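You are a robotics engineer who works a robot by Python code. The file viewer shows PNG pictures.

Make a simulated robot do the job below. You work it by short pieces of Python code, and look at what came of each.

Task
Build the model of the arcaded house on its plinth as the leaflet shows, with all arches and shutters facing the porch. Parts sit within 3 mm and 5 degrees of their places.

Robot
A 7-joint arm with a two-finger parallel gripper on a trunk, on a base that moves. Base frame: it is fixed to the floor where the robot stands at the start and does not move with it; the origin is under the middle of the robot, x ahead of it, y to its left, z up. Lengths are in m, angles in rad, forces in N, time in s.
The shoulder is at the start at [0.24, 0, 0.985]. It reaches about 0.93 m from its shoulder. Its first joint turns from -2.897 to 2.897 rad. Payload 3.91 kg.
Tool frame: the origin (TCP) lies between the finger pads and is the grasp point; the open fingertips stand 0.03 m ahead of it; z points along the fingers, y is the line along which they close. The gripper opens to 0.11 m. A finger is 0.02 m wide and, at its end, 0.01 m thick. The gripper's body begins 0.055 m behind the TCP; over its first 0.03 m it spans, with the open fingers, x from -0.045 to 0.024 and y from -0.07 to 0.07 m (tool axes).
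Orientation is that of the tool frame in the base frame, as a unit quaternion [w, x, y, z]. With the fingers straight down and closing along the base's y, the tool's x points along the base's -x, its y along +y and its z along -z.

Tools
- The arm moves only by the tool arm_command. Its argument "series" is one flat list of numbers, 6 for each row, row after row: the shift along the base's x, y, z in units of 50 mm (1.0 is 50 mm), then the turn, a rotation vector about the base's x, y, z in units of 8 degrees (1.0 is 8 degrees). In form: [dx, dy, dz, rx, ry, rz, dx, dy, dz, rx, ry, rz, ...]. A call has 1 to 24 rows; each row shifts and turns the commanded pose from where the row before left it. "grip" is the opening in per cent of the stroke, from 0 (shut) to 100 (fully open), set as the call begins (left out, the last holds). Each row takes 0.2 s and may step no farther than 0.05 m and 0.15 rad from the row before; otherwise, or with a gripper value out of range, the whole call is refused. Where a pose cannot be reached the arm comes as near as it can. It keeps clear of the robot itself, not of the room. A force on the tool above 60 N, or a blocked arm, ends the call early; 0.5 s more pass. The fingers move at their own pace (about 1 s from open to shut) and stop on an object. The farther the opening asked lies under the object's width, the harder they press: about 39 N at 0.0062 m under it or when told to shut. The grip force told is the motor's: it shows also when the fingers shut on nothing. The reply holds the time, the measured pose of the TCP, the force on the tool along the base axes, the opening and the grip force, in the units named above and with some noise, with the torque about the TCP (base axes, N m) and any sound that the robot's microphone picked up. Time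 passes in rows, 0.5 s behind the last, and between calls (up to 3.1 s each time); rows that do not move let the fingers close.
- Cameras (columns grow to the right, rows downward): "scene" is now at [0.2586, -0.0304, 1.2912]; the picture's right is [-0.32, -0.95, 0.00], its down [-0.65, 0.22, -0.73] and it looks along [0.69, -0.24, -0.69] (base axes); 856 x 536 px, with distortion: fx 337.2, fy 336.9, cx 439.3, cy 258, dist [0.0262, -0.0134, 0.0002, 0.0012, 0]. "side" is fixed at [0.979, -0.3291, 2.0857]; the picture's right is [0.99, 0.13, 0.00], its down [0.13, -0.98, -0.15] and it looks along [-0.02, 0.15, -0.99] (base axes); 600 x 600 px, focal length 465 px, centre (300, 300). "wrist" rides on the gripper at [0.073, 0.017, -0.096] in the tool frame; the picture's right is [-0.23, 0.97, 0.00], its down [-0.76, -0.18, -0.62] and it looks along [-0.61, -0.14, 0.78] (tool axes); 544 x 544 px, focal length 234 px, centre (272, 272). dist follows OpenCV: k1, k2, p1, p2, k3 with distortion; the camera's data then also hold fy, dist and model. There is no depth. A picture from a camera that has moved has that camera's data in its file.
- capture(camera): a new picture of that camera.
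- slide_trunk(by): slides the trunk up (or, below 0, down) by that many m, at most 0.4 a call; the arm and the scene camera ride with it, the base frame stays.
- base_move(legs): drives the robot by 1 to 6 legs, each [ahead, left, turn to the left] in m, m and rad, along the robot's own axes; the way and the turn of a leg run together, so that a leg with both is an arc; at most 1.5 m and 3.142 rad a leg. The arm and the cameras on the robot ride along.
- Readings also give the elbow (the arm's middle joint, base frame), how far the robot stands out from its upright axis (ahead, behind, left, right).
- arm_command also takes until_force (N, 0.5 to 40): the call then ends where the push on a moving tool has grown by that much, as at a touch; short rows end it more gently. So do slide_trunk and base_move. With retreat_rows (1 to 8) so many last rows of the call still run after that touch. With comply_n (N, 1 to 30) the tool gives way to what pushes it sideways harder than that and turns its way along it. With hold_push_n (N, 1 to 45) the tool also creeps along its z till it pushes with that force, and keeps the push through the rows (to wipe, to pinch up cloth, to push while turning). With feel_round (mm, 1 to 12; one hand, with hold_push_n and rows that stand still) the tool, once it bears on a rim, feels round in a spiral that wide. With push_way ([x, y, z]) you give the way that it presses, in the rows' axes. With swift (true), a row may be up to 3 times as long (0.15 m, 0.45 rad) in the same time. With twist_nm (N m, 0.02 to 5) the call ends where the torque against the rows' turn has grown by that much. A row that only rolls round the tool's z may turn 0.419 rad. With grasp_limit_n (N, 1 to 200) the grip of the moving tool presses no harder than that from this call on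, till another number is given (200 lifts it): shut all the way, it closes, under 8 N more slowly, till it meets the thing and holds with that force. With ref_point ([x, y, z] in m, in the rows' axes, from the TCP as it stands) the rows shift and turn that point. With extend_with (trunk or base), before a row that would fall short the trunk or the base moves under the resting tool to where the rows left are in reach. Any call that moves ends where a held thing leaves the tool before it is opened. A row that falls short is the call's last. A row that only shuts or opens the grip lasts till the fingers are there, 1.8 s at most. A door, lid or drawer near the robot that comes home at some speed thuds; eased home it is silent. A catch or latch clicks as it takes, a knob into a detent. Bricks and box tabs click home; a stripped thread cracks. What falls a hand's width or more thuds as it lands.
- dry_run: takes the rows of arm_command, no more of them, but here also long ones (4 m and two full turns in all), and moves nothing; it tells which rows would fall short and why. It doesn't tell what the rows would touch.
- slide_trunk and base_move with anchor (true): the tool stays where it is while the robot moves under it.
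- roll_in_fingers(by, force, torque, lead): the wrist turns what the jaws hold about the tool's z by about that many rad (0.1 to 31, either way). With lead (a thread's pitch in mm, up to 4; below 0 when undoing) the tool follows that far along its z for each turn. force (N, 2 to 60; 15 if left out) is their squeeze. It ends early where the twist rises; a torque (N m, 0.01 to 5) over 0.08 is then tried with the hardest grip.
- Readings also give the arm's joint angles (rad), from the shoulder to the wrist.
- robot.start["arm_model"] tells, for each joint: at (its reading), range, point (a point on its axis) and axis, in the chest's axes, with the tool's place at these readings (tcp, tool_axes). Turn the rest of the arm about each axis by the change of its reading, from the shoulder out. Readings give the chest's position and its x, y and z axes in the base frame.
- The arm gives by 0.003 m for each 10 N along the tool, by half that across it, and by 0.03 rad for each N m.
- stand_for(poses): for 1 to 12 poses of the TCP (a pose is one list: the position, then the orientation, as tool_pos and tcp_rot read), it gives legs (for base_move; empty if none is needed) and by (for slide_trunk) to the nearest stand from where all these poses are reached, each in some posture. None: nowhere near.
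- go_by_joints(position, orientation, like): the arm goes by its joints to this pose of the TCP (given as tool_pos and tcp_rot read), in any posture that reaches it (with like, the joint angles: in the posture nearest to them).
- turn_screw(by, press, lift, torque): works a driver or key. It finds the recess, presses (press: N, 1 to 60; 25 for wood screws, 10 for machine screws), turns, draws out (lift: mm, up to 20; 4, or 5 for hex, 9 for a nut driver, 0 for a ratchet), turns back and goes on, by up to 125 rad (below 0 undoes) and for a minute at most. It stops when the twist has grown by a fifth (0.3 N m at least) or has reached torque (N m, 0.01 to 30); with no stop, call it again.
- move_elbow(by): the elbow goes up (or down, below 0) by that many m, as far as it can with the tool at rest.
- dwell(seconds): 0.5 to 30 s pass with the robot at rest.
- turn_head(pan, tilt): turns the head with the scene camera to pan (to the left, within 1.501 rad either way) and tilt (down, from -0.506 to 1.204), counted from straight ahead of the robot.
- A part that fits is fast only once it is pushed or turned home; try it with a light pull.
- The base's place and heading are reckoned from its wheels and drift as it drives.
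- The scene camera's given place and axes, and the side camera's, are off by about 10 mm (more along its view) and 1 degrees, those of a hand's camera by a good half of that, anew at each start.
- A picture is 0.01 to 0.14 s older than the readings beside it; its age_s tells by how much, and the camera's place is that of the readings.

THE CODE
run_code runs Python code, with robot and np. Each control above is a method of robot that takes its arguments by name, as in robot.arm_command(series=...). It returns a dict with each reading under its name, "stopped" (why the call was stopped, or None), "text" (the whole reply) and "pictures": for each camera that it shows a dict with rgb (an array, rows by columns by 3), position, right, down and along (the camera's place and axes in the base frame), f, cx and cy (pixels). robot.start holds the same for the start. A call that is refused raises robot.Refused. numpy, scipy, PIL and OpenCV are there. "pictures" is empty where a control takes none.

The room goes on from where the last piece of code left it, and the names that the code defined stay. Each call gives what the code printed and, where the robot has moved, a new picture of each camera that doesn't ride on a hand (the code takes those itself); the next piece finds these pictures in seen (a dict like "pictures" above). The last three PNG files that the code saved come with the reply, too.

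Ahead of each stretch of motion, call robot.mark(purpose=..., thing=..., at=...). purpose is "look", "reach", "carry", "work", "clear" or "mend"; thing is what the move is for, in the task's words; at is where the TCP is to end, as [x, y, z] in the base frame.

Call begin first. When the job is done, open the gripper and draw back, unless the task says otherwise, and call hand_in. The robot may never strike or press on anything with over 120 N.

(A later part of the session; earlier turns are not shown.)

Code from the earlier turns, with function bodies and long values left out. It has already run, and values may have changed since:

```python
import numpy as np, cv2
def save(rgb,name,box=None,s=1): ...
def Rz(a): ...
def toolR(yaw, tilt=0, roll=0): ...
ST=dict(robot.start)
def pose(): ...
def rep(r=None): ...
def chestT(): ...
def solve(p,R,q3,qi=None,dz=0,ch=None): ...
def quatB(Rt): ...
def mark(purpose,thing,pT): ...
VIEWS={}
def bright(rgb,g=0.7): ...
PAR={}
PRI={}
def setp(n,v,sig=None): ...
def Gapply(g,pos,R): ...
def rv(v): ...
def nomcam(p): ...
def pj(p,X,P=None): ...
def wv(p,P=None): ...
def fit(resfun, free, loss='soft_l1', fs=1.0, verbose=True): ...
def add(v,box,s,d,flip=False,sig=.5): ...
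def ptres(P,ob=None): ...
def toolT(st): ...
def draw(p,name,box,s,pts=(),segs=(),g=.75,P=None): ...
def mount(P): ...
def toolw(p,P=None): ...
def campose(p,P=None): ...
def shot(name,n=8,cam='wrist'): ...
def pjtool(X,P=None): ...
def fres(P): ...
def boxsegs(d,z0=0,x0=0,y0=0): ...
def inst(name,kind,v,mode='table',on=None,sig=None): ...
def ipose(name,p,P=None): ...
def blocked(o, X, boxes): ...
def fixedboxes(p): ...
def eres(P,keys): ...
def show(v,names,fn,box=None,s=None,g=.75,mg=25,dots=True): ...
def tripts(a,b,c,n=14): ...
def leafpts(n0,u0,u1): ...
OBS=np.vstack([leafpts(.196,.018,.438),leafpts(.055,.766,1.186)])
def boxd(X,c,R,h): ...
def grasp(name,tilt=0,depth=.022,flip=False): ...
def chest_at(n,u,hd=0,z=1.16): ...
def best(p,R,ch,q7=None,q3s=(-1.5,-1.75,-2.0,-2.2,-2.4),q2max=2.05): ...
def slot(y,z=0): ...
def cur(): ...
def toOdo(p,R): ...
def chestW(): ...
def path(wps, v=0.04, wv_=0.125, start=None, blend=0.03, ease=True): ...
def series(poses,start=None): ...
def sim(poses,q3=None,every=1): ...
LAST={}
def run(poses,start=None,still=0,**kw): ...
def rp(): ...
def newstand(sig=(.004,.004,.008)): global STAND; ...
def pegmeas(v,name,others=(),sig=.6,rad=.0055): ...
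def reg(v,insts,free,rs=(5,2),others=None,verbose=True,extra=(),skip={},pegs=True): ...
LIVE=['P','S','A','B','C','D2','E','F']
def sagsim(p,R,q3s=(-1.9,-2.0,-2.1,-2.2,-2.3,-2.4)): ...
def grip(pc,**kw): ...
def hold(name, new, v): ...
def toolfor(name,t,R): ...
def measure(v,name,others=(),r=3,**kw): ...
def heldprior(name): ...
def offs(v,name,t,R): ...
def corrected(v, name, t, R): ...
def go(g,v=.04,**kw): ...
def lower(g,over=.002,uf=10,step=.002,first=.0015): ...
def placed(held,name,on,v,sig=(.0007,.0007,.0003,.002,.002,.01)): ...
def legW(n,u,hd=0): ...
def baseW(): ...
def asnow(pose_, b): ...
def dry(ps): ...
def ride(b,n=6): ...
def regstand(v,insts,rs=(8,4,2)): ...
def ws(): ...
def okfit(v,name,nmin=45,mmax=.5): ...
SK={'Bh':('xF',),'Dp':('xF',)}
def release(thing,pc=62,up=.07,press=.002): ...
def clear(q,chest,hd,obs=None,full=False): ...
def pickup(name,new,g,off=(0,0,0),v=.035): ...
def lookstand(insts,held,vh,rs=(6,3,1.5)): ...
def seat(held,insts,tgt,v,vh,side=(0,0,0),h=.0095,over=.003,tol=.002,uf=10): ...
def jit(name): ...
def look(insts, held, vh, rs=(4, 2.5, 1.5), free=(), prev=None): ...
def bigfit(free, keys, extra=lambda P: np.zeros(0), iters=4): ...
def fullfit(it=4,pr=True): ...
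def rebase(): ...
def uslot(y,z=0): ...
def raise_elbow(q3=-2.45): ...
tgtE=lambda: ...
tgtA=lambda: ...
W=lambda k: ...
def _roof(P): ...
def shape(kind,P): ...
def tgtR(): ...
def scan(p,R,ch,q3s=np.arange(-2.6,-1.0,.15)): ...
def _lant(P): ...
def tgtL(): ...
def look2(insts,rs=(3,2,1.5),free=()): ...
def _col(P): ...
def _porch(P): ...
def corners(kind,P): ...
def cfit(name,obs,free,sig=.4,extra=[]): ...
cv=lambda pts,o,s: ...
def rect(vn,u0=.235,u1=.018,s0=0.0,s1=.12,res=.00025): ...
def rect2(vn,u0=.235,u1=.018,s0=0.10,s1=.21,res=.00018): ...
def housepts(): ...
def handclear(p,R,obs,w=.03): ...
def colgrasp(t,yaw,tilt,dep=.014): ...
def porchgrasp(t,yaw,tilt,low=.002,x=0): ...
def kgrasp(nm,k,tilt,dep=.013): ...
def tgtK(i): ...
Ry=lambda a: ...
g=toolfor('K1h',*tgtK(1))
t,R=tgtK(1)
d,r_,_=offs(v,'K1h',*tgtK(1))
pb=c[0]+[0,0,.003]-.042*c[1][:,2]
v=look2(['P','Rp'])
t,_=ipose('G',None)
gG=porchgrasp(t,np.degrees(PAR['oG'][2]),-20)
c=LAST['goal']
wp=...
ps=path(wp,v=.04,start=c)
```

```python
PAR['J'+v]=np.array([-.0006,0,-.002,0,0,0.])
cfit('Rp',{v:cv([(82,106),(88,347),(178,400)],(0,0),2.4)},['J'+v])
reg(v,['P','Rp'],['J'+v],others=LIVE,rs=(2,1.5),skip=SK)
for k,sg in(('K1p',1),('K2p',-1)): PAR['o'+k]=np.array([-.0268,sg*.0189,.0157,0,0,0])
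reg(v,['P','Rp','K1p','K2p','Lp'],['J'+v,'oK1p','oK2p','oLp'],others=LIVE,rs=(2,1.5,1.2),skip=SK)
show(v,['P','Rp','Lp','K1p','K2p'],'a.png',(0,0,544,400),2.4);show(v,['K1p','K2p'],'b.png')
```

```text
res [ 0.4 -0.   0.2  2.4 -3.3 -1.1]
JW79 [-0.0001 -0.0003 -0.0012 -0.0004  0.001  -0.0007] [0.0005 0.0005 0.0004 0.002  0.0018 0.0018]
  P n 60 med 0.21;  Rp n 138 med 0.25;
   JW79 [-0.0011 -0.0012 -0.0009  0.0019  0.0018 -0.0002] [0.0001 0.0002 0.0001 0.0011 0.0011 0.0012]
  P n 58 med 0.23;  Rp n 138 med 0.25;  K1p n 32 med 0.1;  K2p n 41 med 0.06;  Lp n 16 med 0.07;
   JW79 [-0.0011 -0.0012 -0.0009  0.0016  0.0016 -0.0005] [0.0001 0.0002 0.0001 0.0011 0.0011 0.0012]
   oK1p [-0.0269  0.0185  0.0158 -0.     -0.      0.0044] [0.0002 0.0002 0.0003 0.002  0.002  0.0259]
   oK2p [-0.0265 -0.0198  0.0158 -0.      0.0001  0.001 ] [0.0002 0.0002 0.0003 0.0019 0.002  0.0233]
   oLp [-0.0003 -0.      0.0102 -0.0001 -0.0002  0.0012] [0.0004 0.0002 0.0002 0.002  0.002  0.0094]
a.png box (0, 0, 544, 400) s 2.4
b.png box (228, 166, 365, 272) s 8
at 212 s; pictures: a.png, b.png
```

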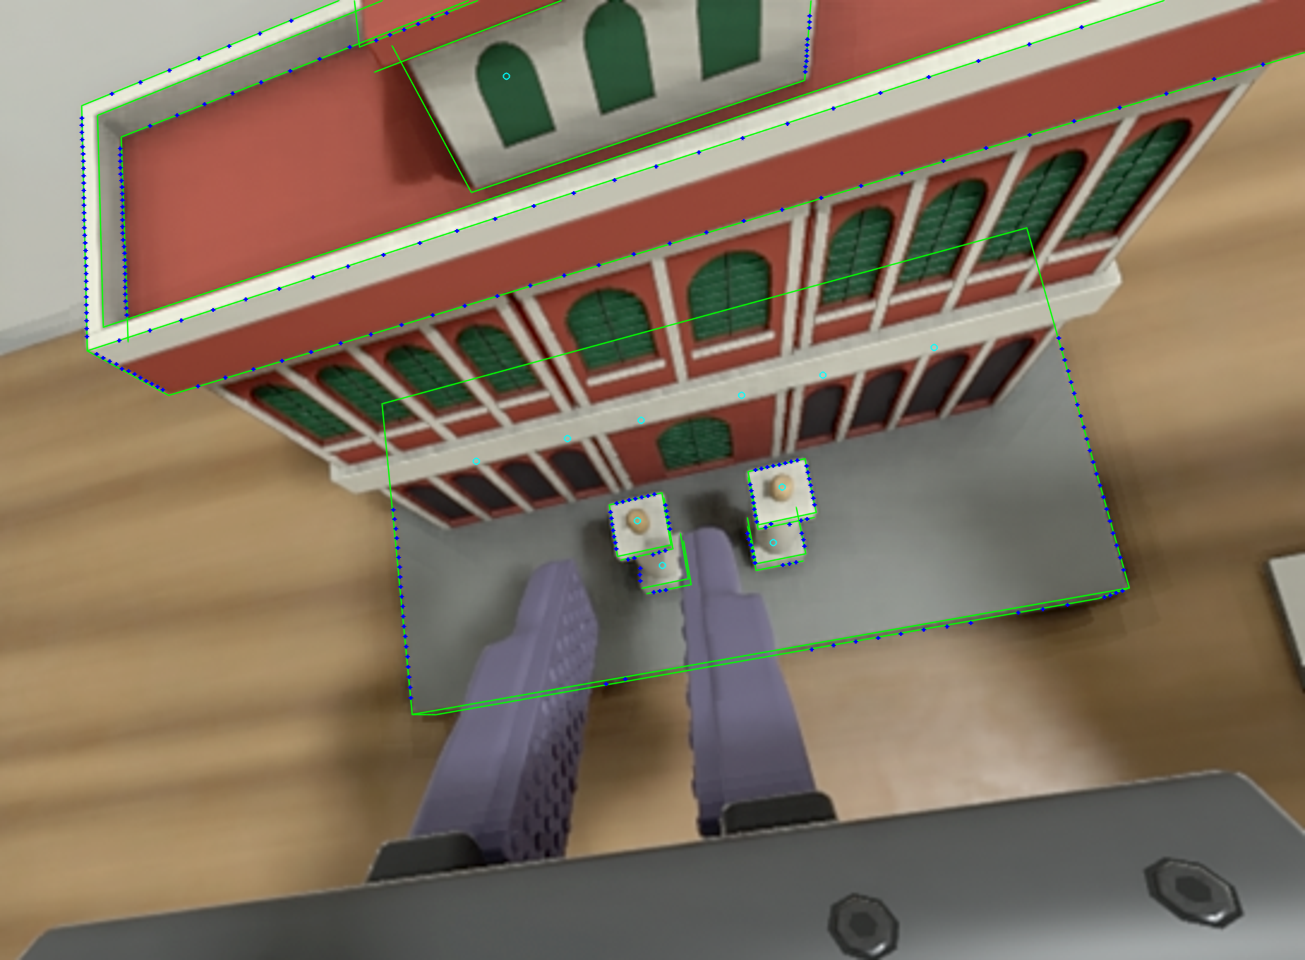

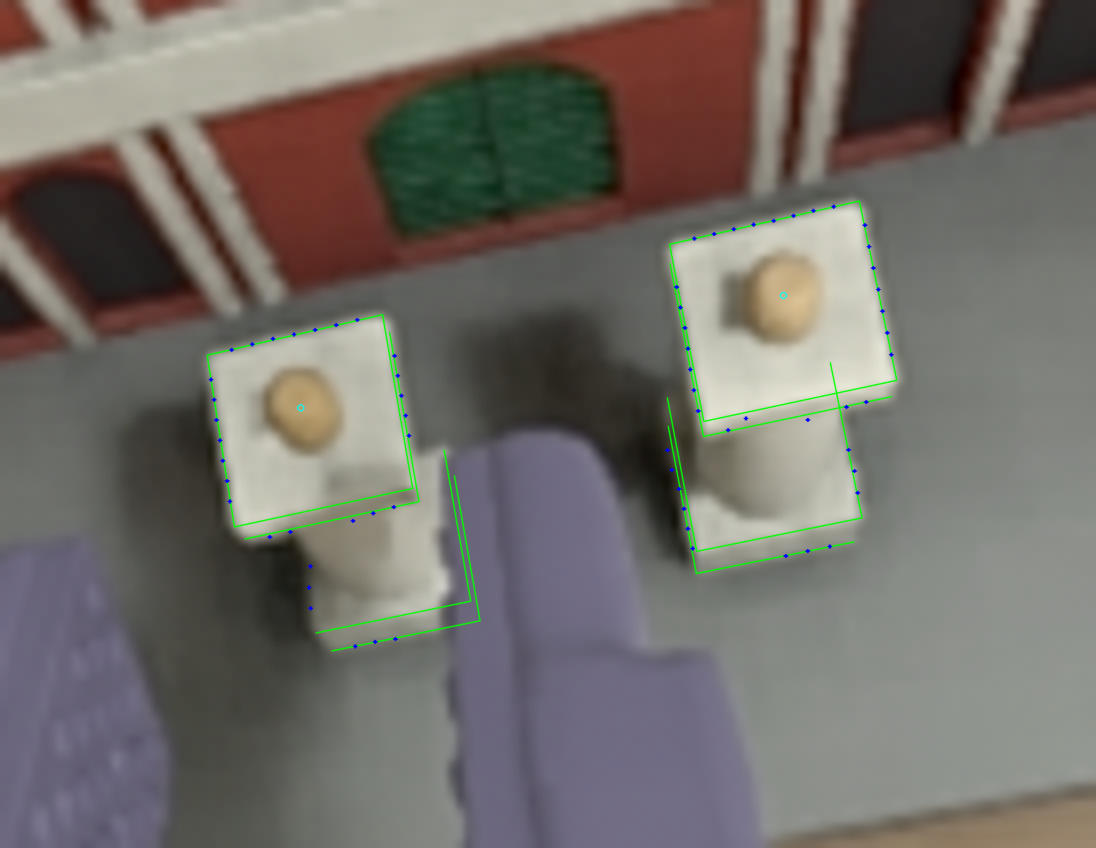

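```python
rebase();c=LAST['goal'];ps=path(wp,v=.04,start=c)
mark('reach','porch roof',gG[0]);run(ps,start=c,grip=66)
v=ws();vG0=v;show(v,['G'],'a.png',(0,0,544,400),2.4);show(v,['G'],'b.png')
```

```text
t 215.3 stop None TCP [0.1474 0.4812 0.8453] F [-0.1 -0.1 -0.1] Tq [-0.03  0.01  0.02] w 0.0727 0.1
   err mm [ 0.3 -1.   0.3] deg [ 0.16 -0.17 -0.13]
   q [1.696, 1.511, -1.878, 2.136, -1.527, 1.089, -0.824] chest [-0.282  0.674  1.158] -3.6 clear (0.018, 'fing', array([-0.216,  0.309,  1.126]))
    ["joints allow a turn about the tool's z of: [3.84, -2.094]"]
a.png box (0, 0, 544, 400) s 2.4
b.png box (189, 143, 337, 283) s 8
at 215 s; pictures: scene, side, a.png, b.png
```

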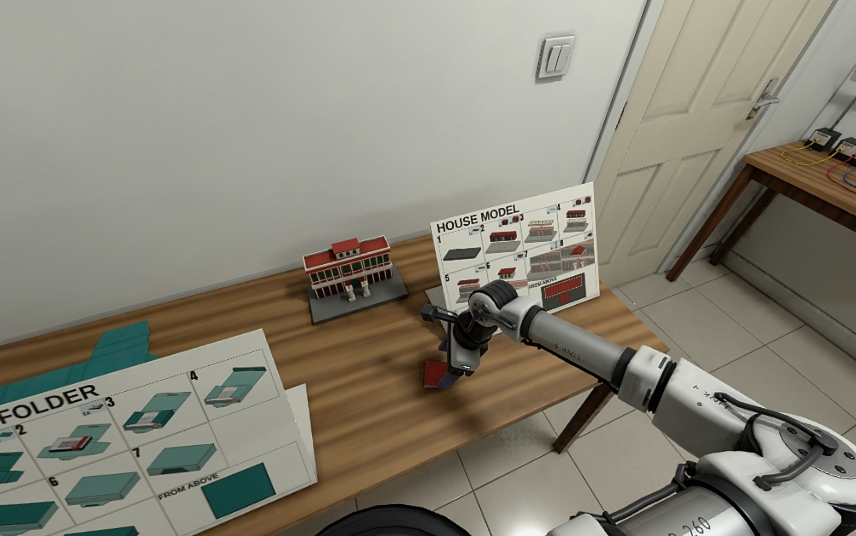

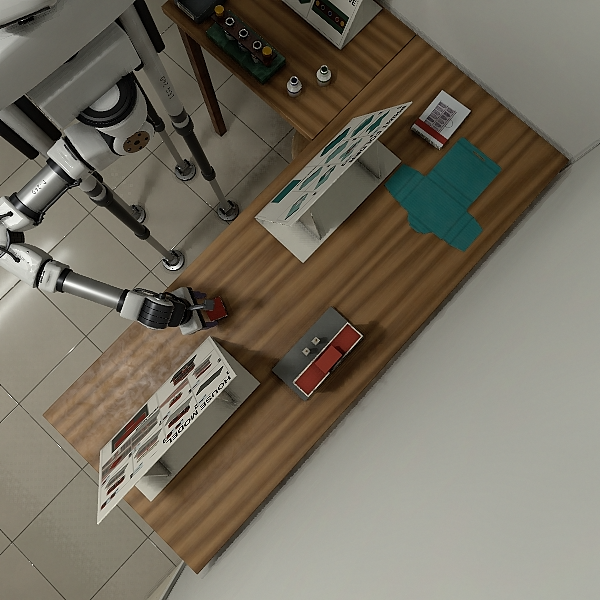

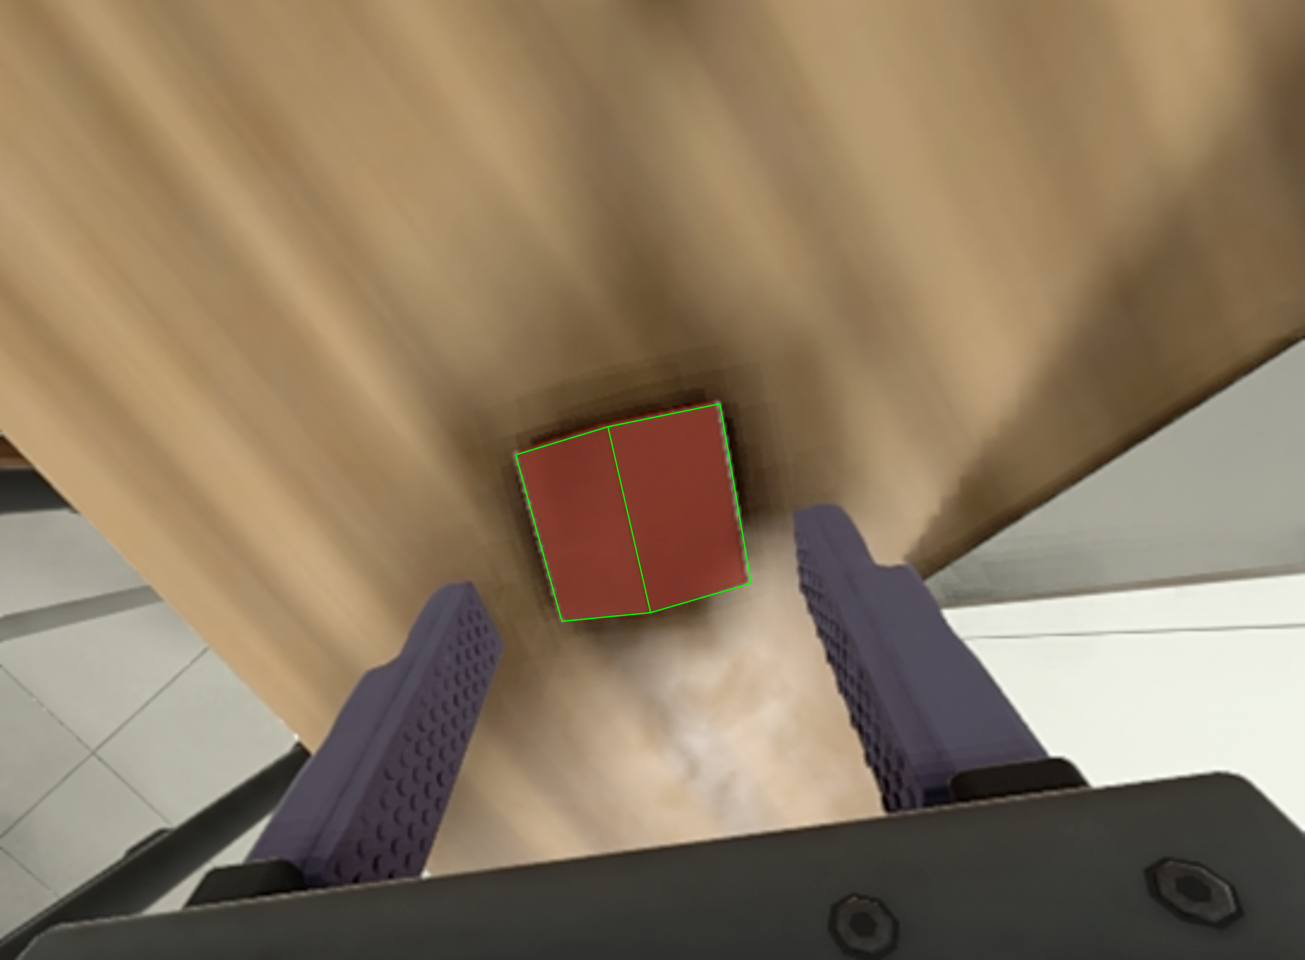

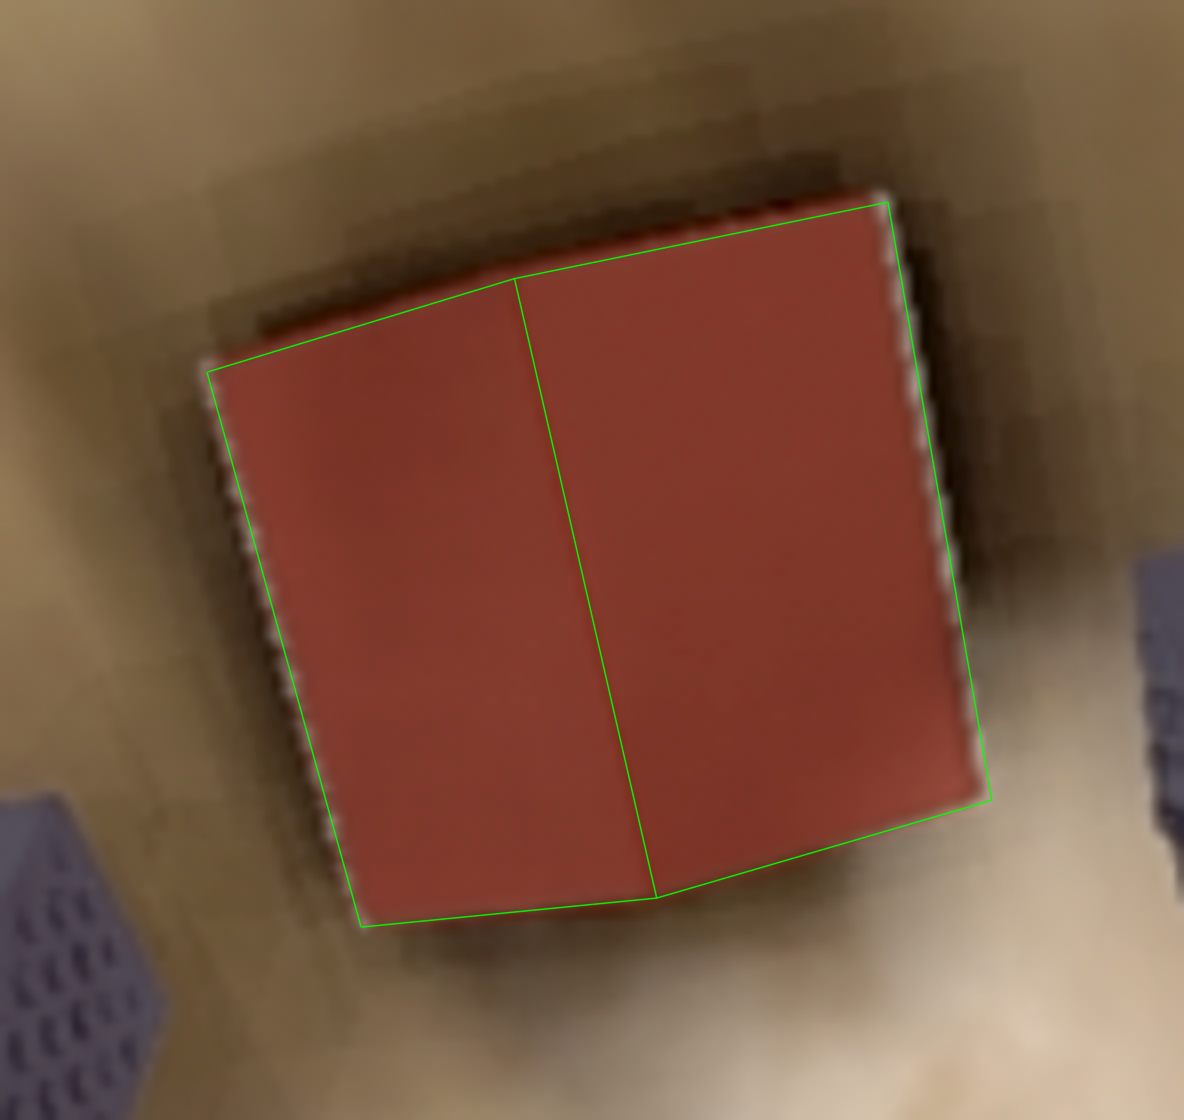

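```python
PRI['d_porch']=(PAR['d_porch'].copy(),np.array([.001,.0006,.0004]));PRI.pop('oG',None)
cfit('G',{v:cv([(202,362),(886,186),(990,798),(360,927),(510,264),(658,900)],(189,143),8)},['oG','d_porch','J'+v])
t,_=ipose('G',None);gG=porchgrasp(t,np.degrees(PAR['oG'][2]),-20,low=.0028);print(gG[0]);mark('reach','porch roof',gG[0])
rebase();go(gG,v=.018)
if np.linalg.norm(ST['force'])<3:
    grip(0);v=ws();hold('G','Gh',v);vh=[v]
    show(v,['Gh'],'a.png',(0,0,544,400),2.4);show(v,['Gh'],'b.png',(185,160,355,320),7)
```

```text
res [-0.  -0.1 -0.1  0.2  0.3  0.1  0.1  0.1 -0.   0.1 -0.1 -0.3]
oG [0.1565 0.5029 1.1479] [0.0008 0.0008 0.0038]
d_porch [0.0479 0.0554 0.0219] [0.0003 0.0003 0.0004]
JW80 [ 0.      0.     -0.0002 -0.0001 -0.     -0.    ] [0.0008 0.0008 0.0007 0.002  0.002  0.002 ]
[0.1523 0.4936 0.8129]
t 216.6 stop None TCP [0.1533 0.4933 0.8136] F [-0.  -0.5 -0.3] Tq [-0.   -0.01  0.02] w 0.0727 0.1
   err mm [ 1.  -0.2  0.7] deg [-0.42 -0.12 -0.35]
   q [1.651, 1.471, -1.948, 2.115, -1.613, 1.047, -0.778] chest [-0.282  0.674  1.158] -3.6 clear (0.019, 'fing', array([-0.2  ,  0.309,  1.109]))
    ["joints allow a turn about the tool's z of: [3.84, -2.094]"]
t 217.8 stop None TCP [0.1533 0.4935 0.8134] F [-0.1 -0.3 -0.4] Tq [ 0.02 -0.05  0.  ] w 0.0553 39.0
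   err mm [ 1.1 -0.1  0.5] deg [-0.27 -0.15 -0.09]
   q [1.649, 1.471, -1.948, 2.114, -1.611, 1.047, -0.785] chest [-0.281  0.673  1.158] -3.6 clear (0.02, 'fing', array([-0.2  ,  0.309,  1.109]))
    ['mean force: [-0.15, -0.03, 0.14]', "joints allow a turn about the tool's z of: [3.84, -2.094]"]
a.png box (0, 0, 544, 400) s 2.4
b.png box (185, 160, 355, 320) s 7
at 218 s; pictures: scene, side, a.png, b.png
```

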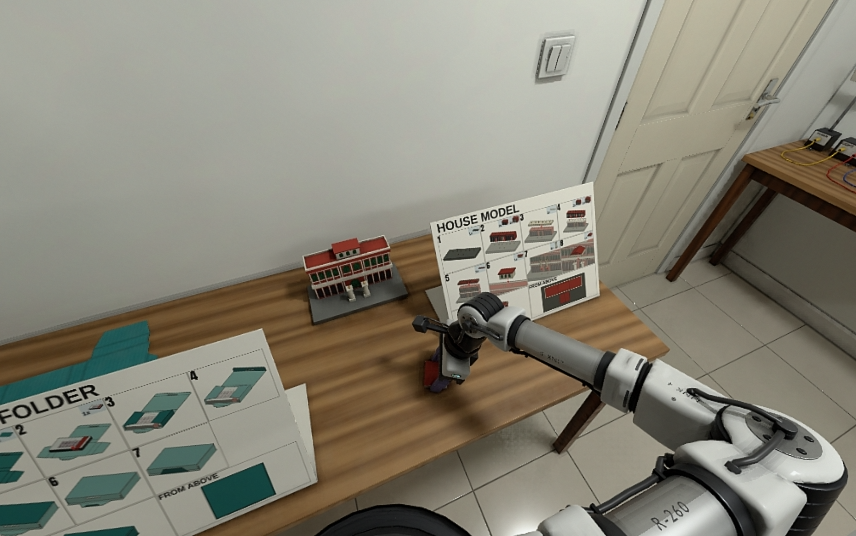

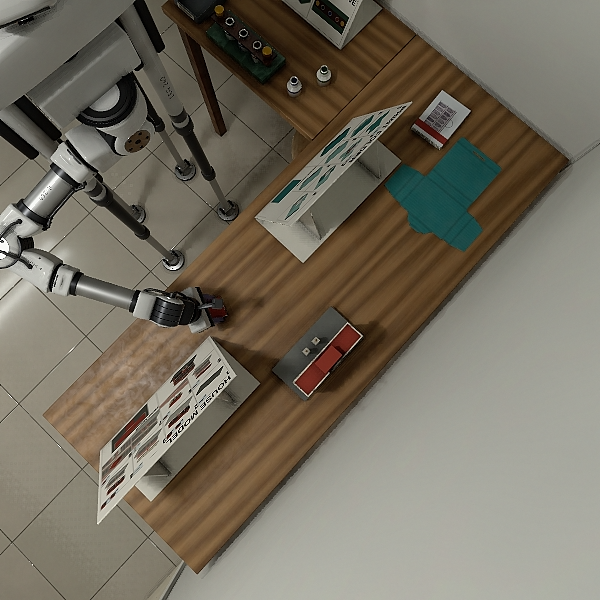

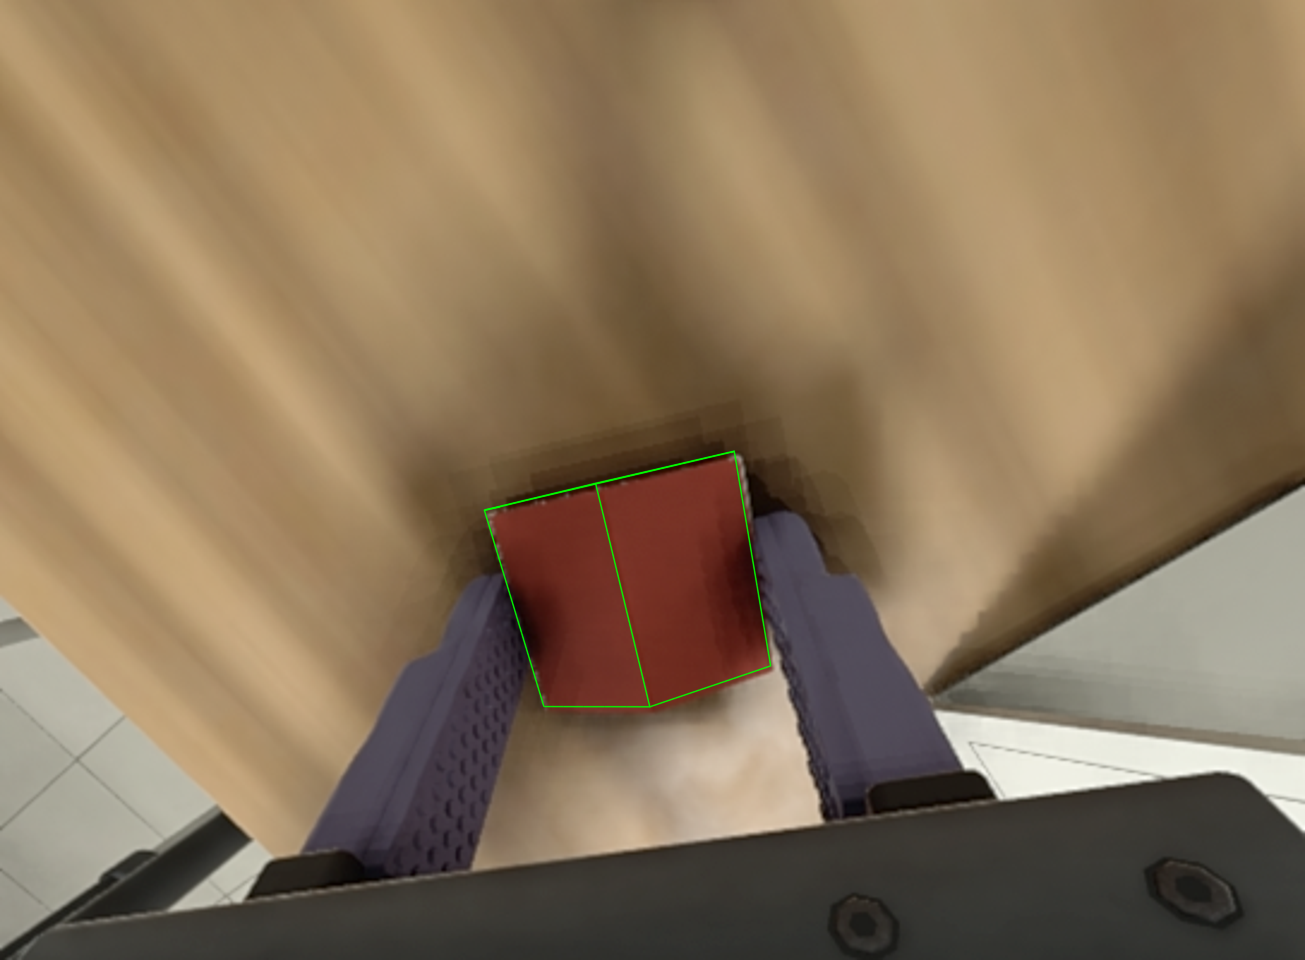

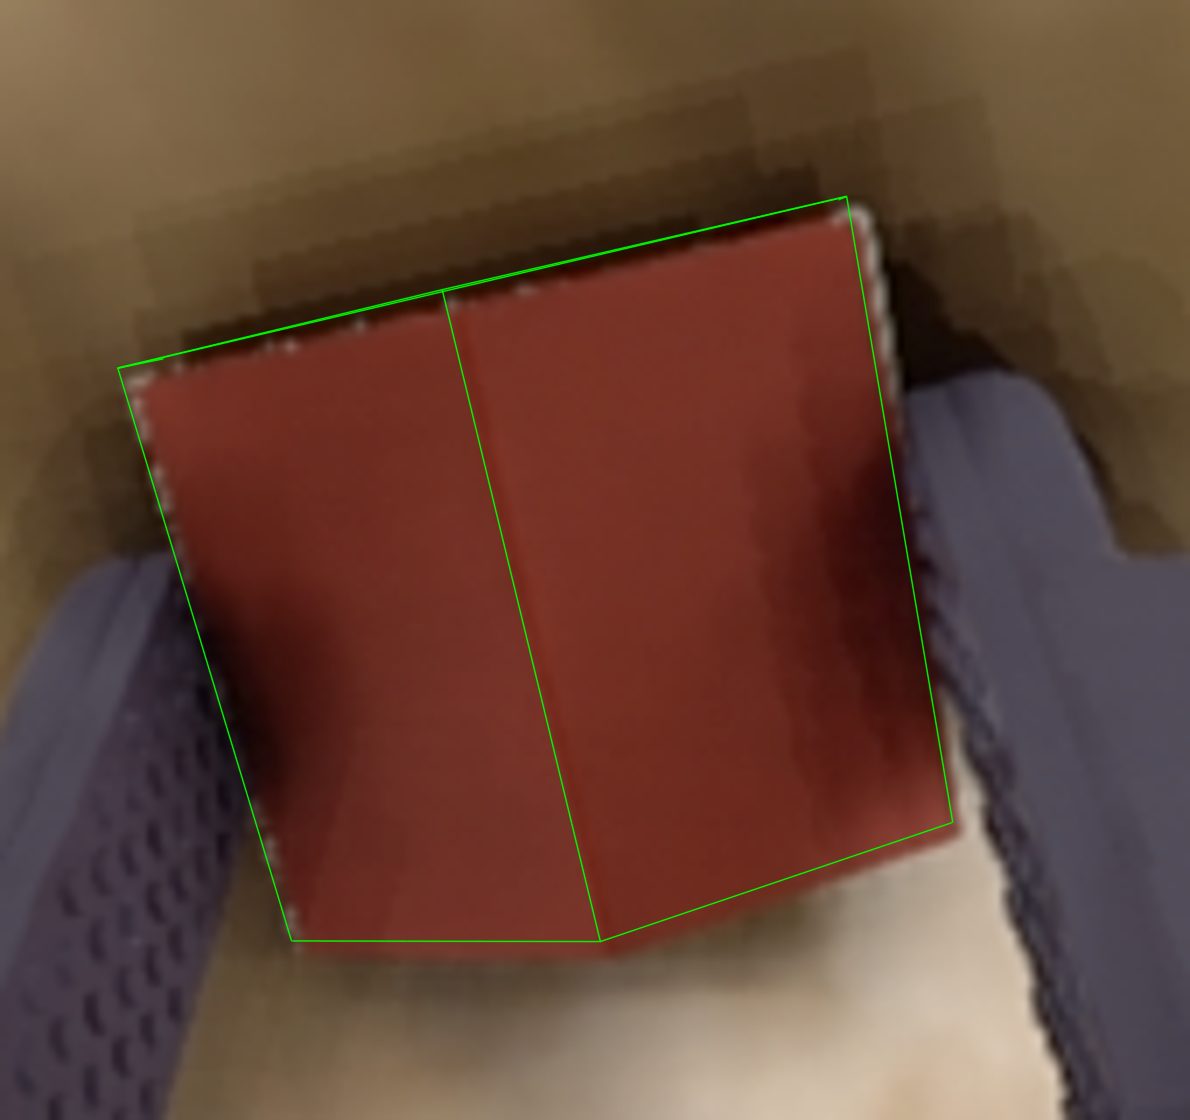

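```python
PRI['oGh']=(PAR['oGh'].copy(),np.array([.002,.002,.0007,.005,.008,.01]))
cfit('Gh',{v:cv([(126,378),(868,203),(968,833),(296,954),(617,961),(457,300)],(185,160),7)},['oGh'])
show(v,['Gh'],'b.png',(185,160,355,320),7)
def tgtG():
    a,b=[ipose(k,None)[0]+[0,0,PAR['d_col'][2]+.0003] for k in('K2p','K1p')];d=b-a;return (a+b)/2,Rz(.5*(np.arctan2(d[1],d[0])-np.pi/2)+.5*PAR['oP'][2])
t,R=tgtG();g=toolfor('Gh',t,R);print(t,g[0],np.degrees(np.arctan2(g[1][1,0],g[1][0,0])))
rebase();c=LAST['goal'];Ry=lambda a:Rz(np.radians(a-65.8))@c[1]
wp=[(c[0]+[0,.005,.04],c[1],.03),(np.array([.19,.58,.895]),Ry(50)),(np.array([.29,.61,.915]),Ry(20)),(g[0]+[-.04,0,.035],g[1]),(g[0]+[-.008,0,.022],g[1],.02)]
ps=path(wp,v=.04,start=c);print(len(ps));sim(ps+[g],every=2)
HP=housepts();print([min(handclear(p,R,np.vstack([HP,OBS]),.056).values()) for p,R in ps+[g]]);print(handclear(*g,HP,.07));print(dry(ps+[g]))
```

```text
res [ 0.2 -0.1 -0.6  0.2  0.1  0.3  0.9 -0.  -0.3 -0.7 -0.  -0. ]
oGh [ 0.0091  0.     -0.0336  0.0026 -0.0031 -0.0004] [0.0001 0.0001 0.0003 0.0044 0.0065 0.003 ]
b.png box (185, 160, 355, 320) s 7
[0.4219 0.6048 0.8391] [0.4128 0.6049 0.8727] 0.19193040412027718
15
0 [0.153 0.495 0.822] [ 1.65  1.48 -1.93  2.13 -1.59  1.06 -0.78]  (0.022, 'fing', array([-0.201,  0.309,  1.114]))
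2 [0.164 0.522 0.865] [ 1.62  1.53 -1.84  2.21 -1.58  1.08 -0.58]  (0.049, 'fing', array([-0.188,  0.306,  1.135]))
4 [0.194 0.577 0.894] [ 1.48  1.56 -1.78  2.28 -1.68  1.08 -0.12]  (0.081, 'body', array([-0.136,  0.309,  1.146]))
6 [0.237 0.594 0.904] [ 1.34  1.56 -1.74  2.22 -1.76  1.1   0.22]  (0.083, 'body', array([-0.089,  0.318,  1.147]))
8 [0.282 0.607 0.913] [ 1.21  1.56 -1.71  2.13 -1.83  1.15  0.51]  (0.089, 'body', array([-0.042,  0.333,  1.149]))
10 [0.335 0.607 0.911] [ 1.07  1.55 -1.7   1.97 -1.87  1.2   0.74]  (0.09, 'body', array([0.001, 0.355, 1.146]))
12 [0.384 0.605 0.903] [ 0.96  1.53 -1.7   1.79 -1.89  1.22  0.84]  (0.097, 'body', array([0.037, 0.379, 1.14 ]))
14 [0.405 0.605 0.895] [ 0.91  1.52 -1.7   1.71 -1.89  1.21  0.8 ]  (0.087, 'wrist', array([0.05 , 0.39 , 1.135]))
15 [0.413 0.605 0.873] [ 0.89  1.49 -1.73  1.66 -1.92  1.18  0.79]  (0.078, 'wrist', array([0.055, 0.396, 1.123]))
[0.036, 0.047, 0.058, 0.07, 0.083, 0.085, 0.084, 0.086, 0.09, 0.091, 0.071, 0.052, 0.036, 0.025, 0.021, 0.002]
{'body': 0.039, 'bump': 0.056, 'cam': 0.039, 'neck': 0.084, 'f+': 0.009, 'f-': 0.008, 'g+': 0.025, 'g-': 0.025}
every row is in reach
at 218 s; pictures: scene, side, b.png
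```

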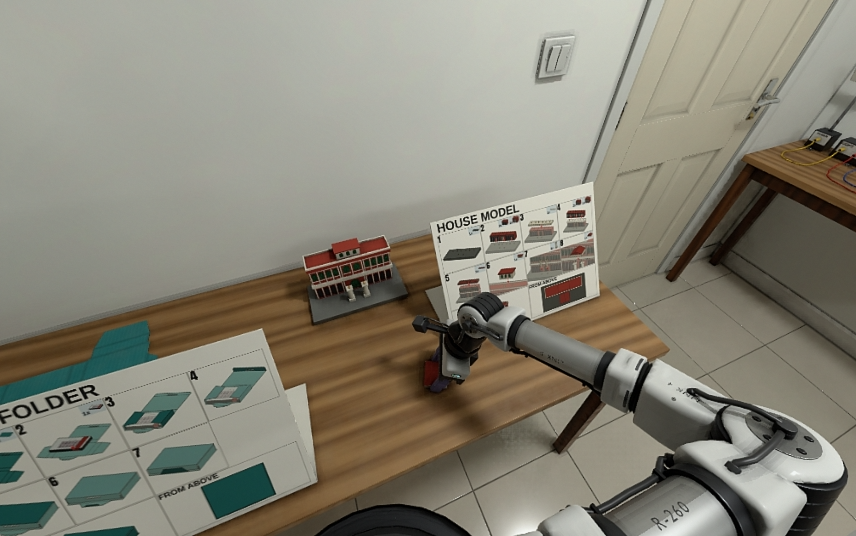

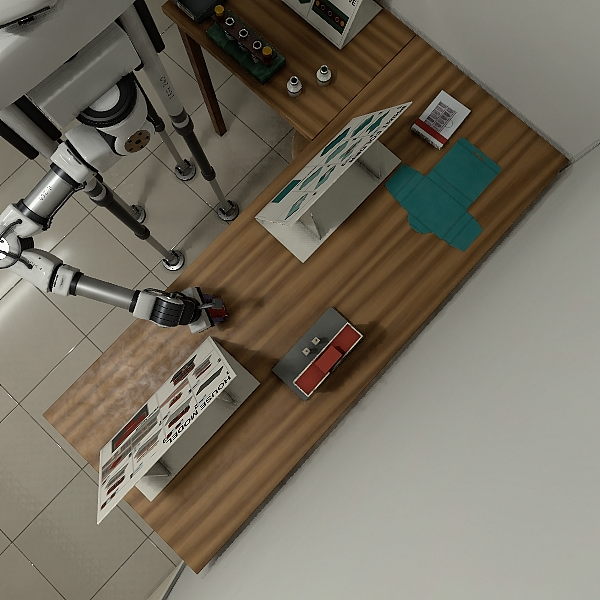

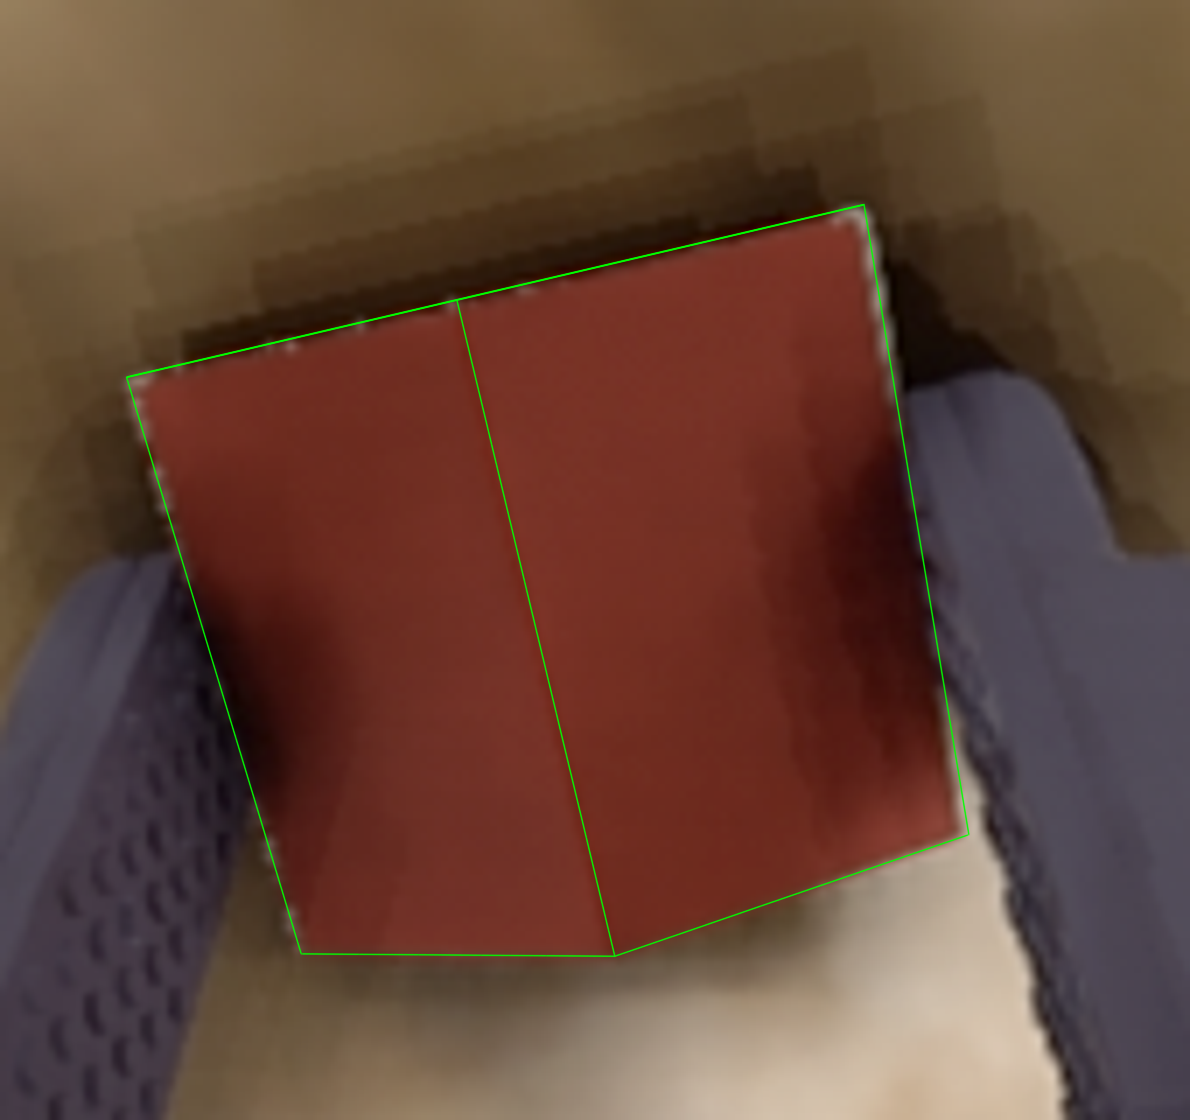

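```python
mark('carry','porch roof',g[0]);run(ps,start=c)
v=look2(['P'],rs=(6,3,1.5));reg(v,['P','Rp'],['J'+v],others=LIVE,rs=(2.5,1.5),skip=SK);offs(v,'Gh',*tgtG())
show(v,['P','Rp','Lp','Gh'],'a.png',(0,0,544,400),2.4);show(v,['Gh'],'b.png',(185,160,355,320),7)
```

```text
t 221.1 stop None TCP [0.4044 0.6052 0.8955] F [-0.3  0.1 -0.9] Tq [-0.   -0.01  0.01] w 0.0553 39.1
   err mm [-0.4  0.3  0.8] deg [ 0.41 -0.11 -0.15]
   q [0.913, 1.504, -1.693, 1.709, -1.899, 1.211, 0.799] chest [-0.282  0.673  1.16 ] -3.6 clear (0.086, 'wrist', array([0.048, 0.389, 1.131]))
    ["joints allow a turn about the tool's z of: [2.793, -3.84]"]
  P n 36 med 0.13;
   JW82 [-0.0003 -0.0003 -0.001  -0.0005  0.0003  0.0002] [0.0004 0.0003 0.0002 0.0018 0.0019 0.0019]
  P n 36 med 0.16;  Rp n 67 med 0.44;
   JW82 [ 0.0002 -0.0002 -0.001  -0.0015  0.0029  0.0011] [0.     0.0003 0.0002 0.0018 0.0015 0.0007]
to go mm [  8.32  -0.34 -21.82] deg [-0.33 -0.05  0.09]
a.png box (0, 0, 544, 400) s 2.4
b.png box (185, 160, 355, 320) s 7
at 221 s; pictures: scene, side, a.png, b.png
```

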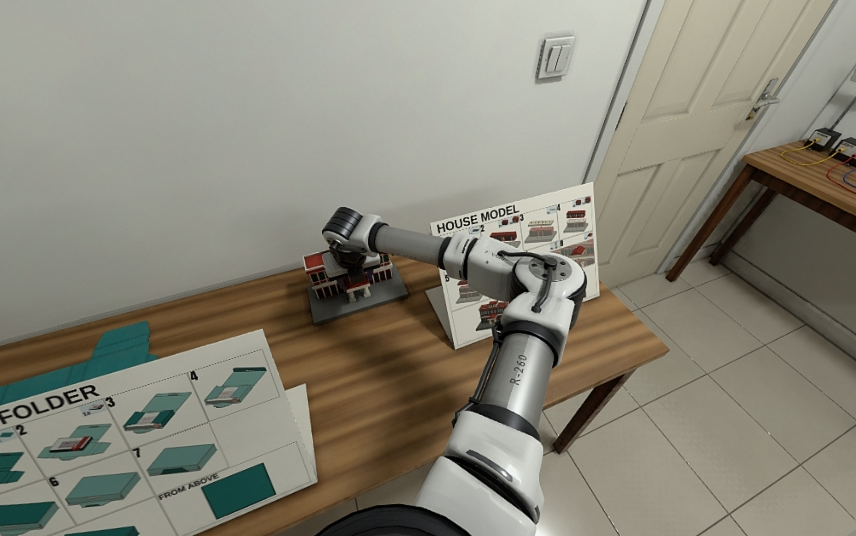

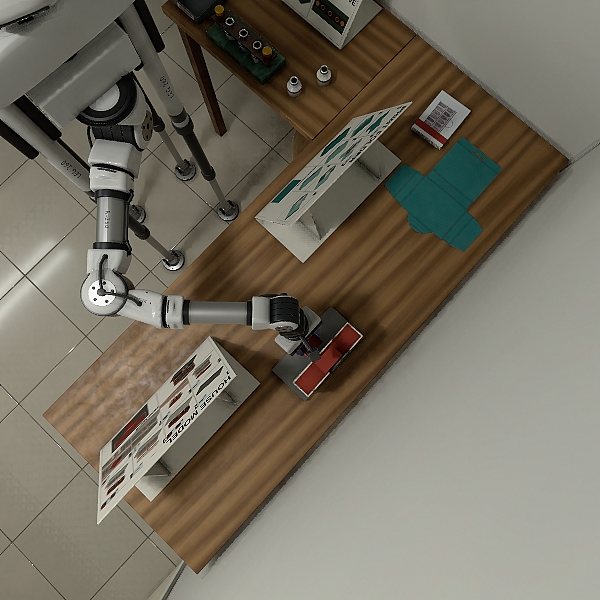

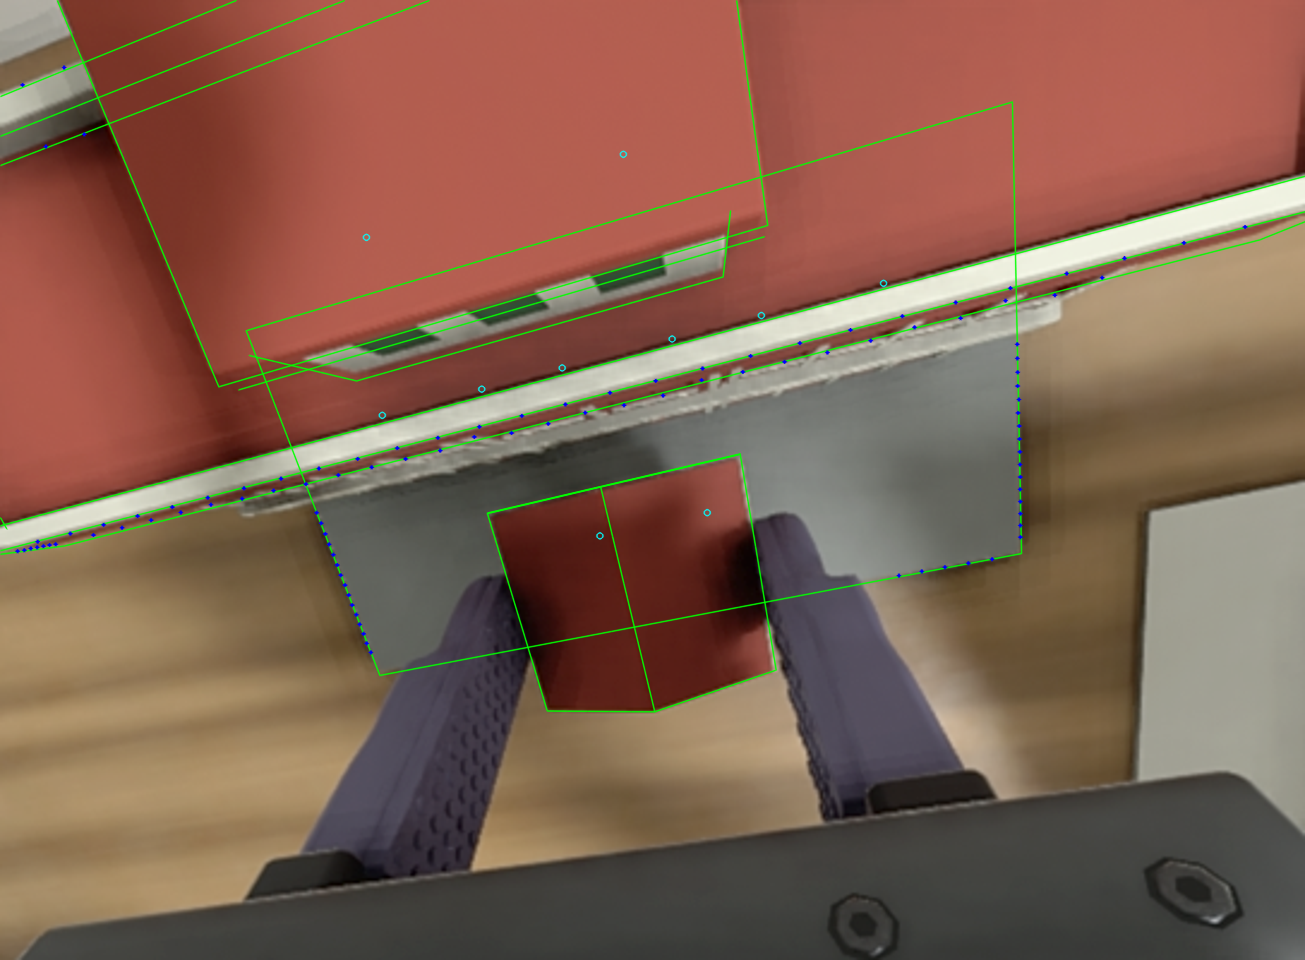

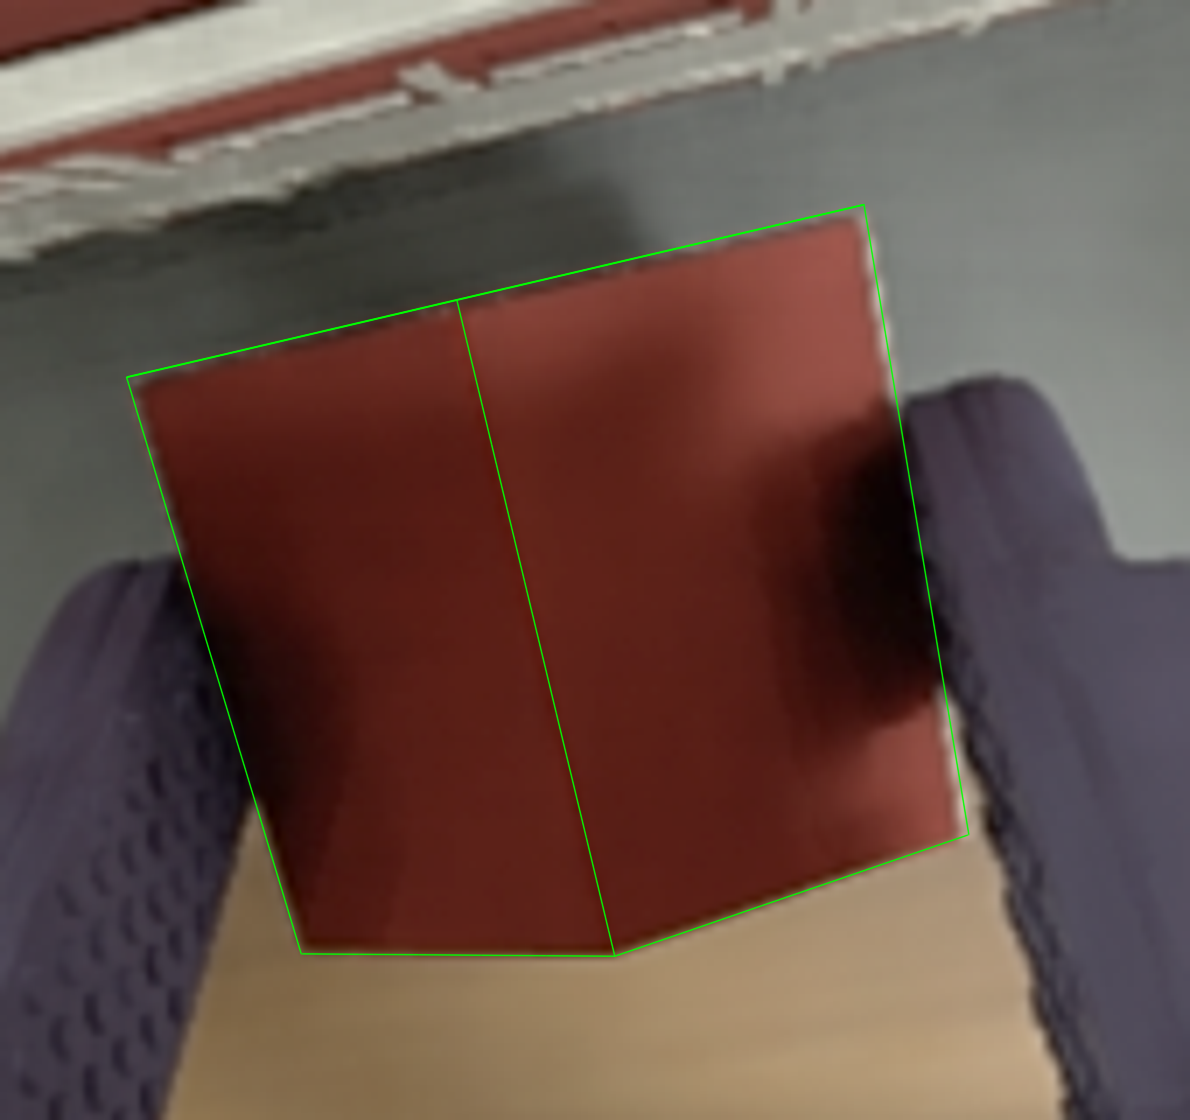

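```python
reg(v,['P'],['J'+v],others=LIVE,rs=(2.5,1.5),skip=SK)
t,R=tgtG();mark('carry','porch roof',toolfor('Gh',t,R)[0])
go(corrected(v,'Gh',t+[0,0,.010],R),v=.008)
v=look2(['P'],rs=(4,2,1.5));d,r_,_=offs(v,'Gh',*tgtG())
if np.abs(d[:2]).max()<.002:
    r=lower(corrected(v,'Gh',*tgtG()),over=.002,uf=6);print(r['stopped'])
    v=look2(['P'],rs=(4,2,1.5));offs(v,'Gh',*tgtG())
show(v,['P','Rp','Lp','Gh'],'a.png',(0,0,544,400),2.4);show(v,['Gh'],'b.png',(185,160,355,320),7)
p=shot('C35',cam='scene');save(bright(p['rgb'],.75),'c.png',(320,240,410,330),12)
```

```text
P n 36 med 0.14;
   JW82 [-0.0003 -0.0003 -0.001  -0.0005  0.0003  0.0002] [0.0004 0.0003 0.0002 0.0018 0.0019 0.0019]
to go mm [  8.65  -0.2  -11.85] deg [-0.39  0.09  0.14]
t 222.2 stop None TCP [0.414  0.6054 0.8823] F [ 0.   1.2 -0.9] Tq [ 0.01 -0.02 -0.02] w 0.0553 38.7
   err mm [ 0.5  0.5 -0.6] deg [ 0.37 -0.08 -0.11]
   q [0.883, 1.491, -1.707, 1.663, -1.913, 1.199, 0.789] chest [-0.282  0.673  1.16 ] -3.6 clear (0.081, 'wrist', array([0.056, 0.396, 1.126]))
    ["joints allow a turn about the tool's z of: [2.793, -3.84]"]
  P n 33 med 0.15;
   JW83 [-0.0007  0.0003 -0.      0.0002  0.0005 -0.0001] [0.0004 0.0003 0.0002 0.0018 0.0019 0.0019]
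to go mm [-0.48 -0.84 -9.56] deg [ 0.01 -0.04 -0.02]
to go mm [-0.48 -0.84 -9.56] deg [ 0.01 -0.04 -0.02]
t 224.0 stop None TCP [0.4135 0.6051 0.8738] F [0.4 0.7 3.4] Tq [ 0.11 -0.05  0.05] w 0.0553 39.1
   err mm [0.4 1.1 2.5] deg [ 0.45 -0.27 -0.21]
   q [0.887, 1.477, -1.719, 1.66, -1.927, 1.183, 0.787] chest [-0.282  0.673  1.16 ] -3.6 clear (0.078, 'wrist', array([0.054, 0.395, 1.121]))
    ["joints allow a turn about the tool's z of: [2.793, -3.84]"]
None
  P n 35 med 0.12;
   JW84 [-0.0003 -0.0003 -0.0006 -0.0005  0.0003  0.0003] [0.0004 0.0003 0.0002 0.0019 0.0019 0.0019]
to go mm [-0.48  0.05 -0.51] deg [-0.05  0.2   0.08]
a.png box (0, 0, 544, 400) s 2.4
b.png box (185, 160, 355, 320) s 7
at 224 s; pictures: scene, side, a.png, b.png, c.png
```

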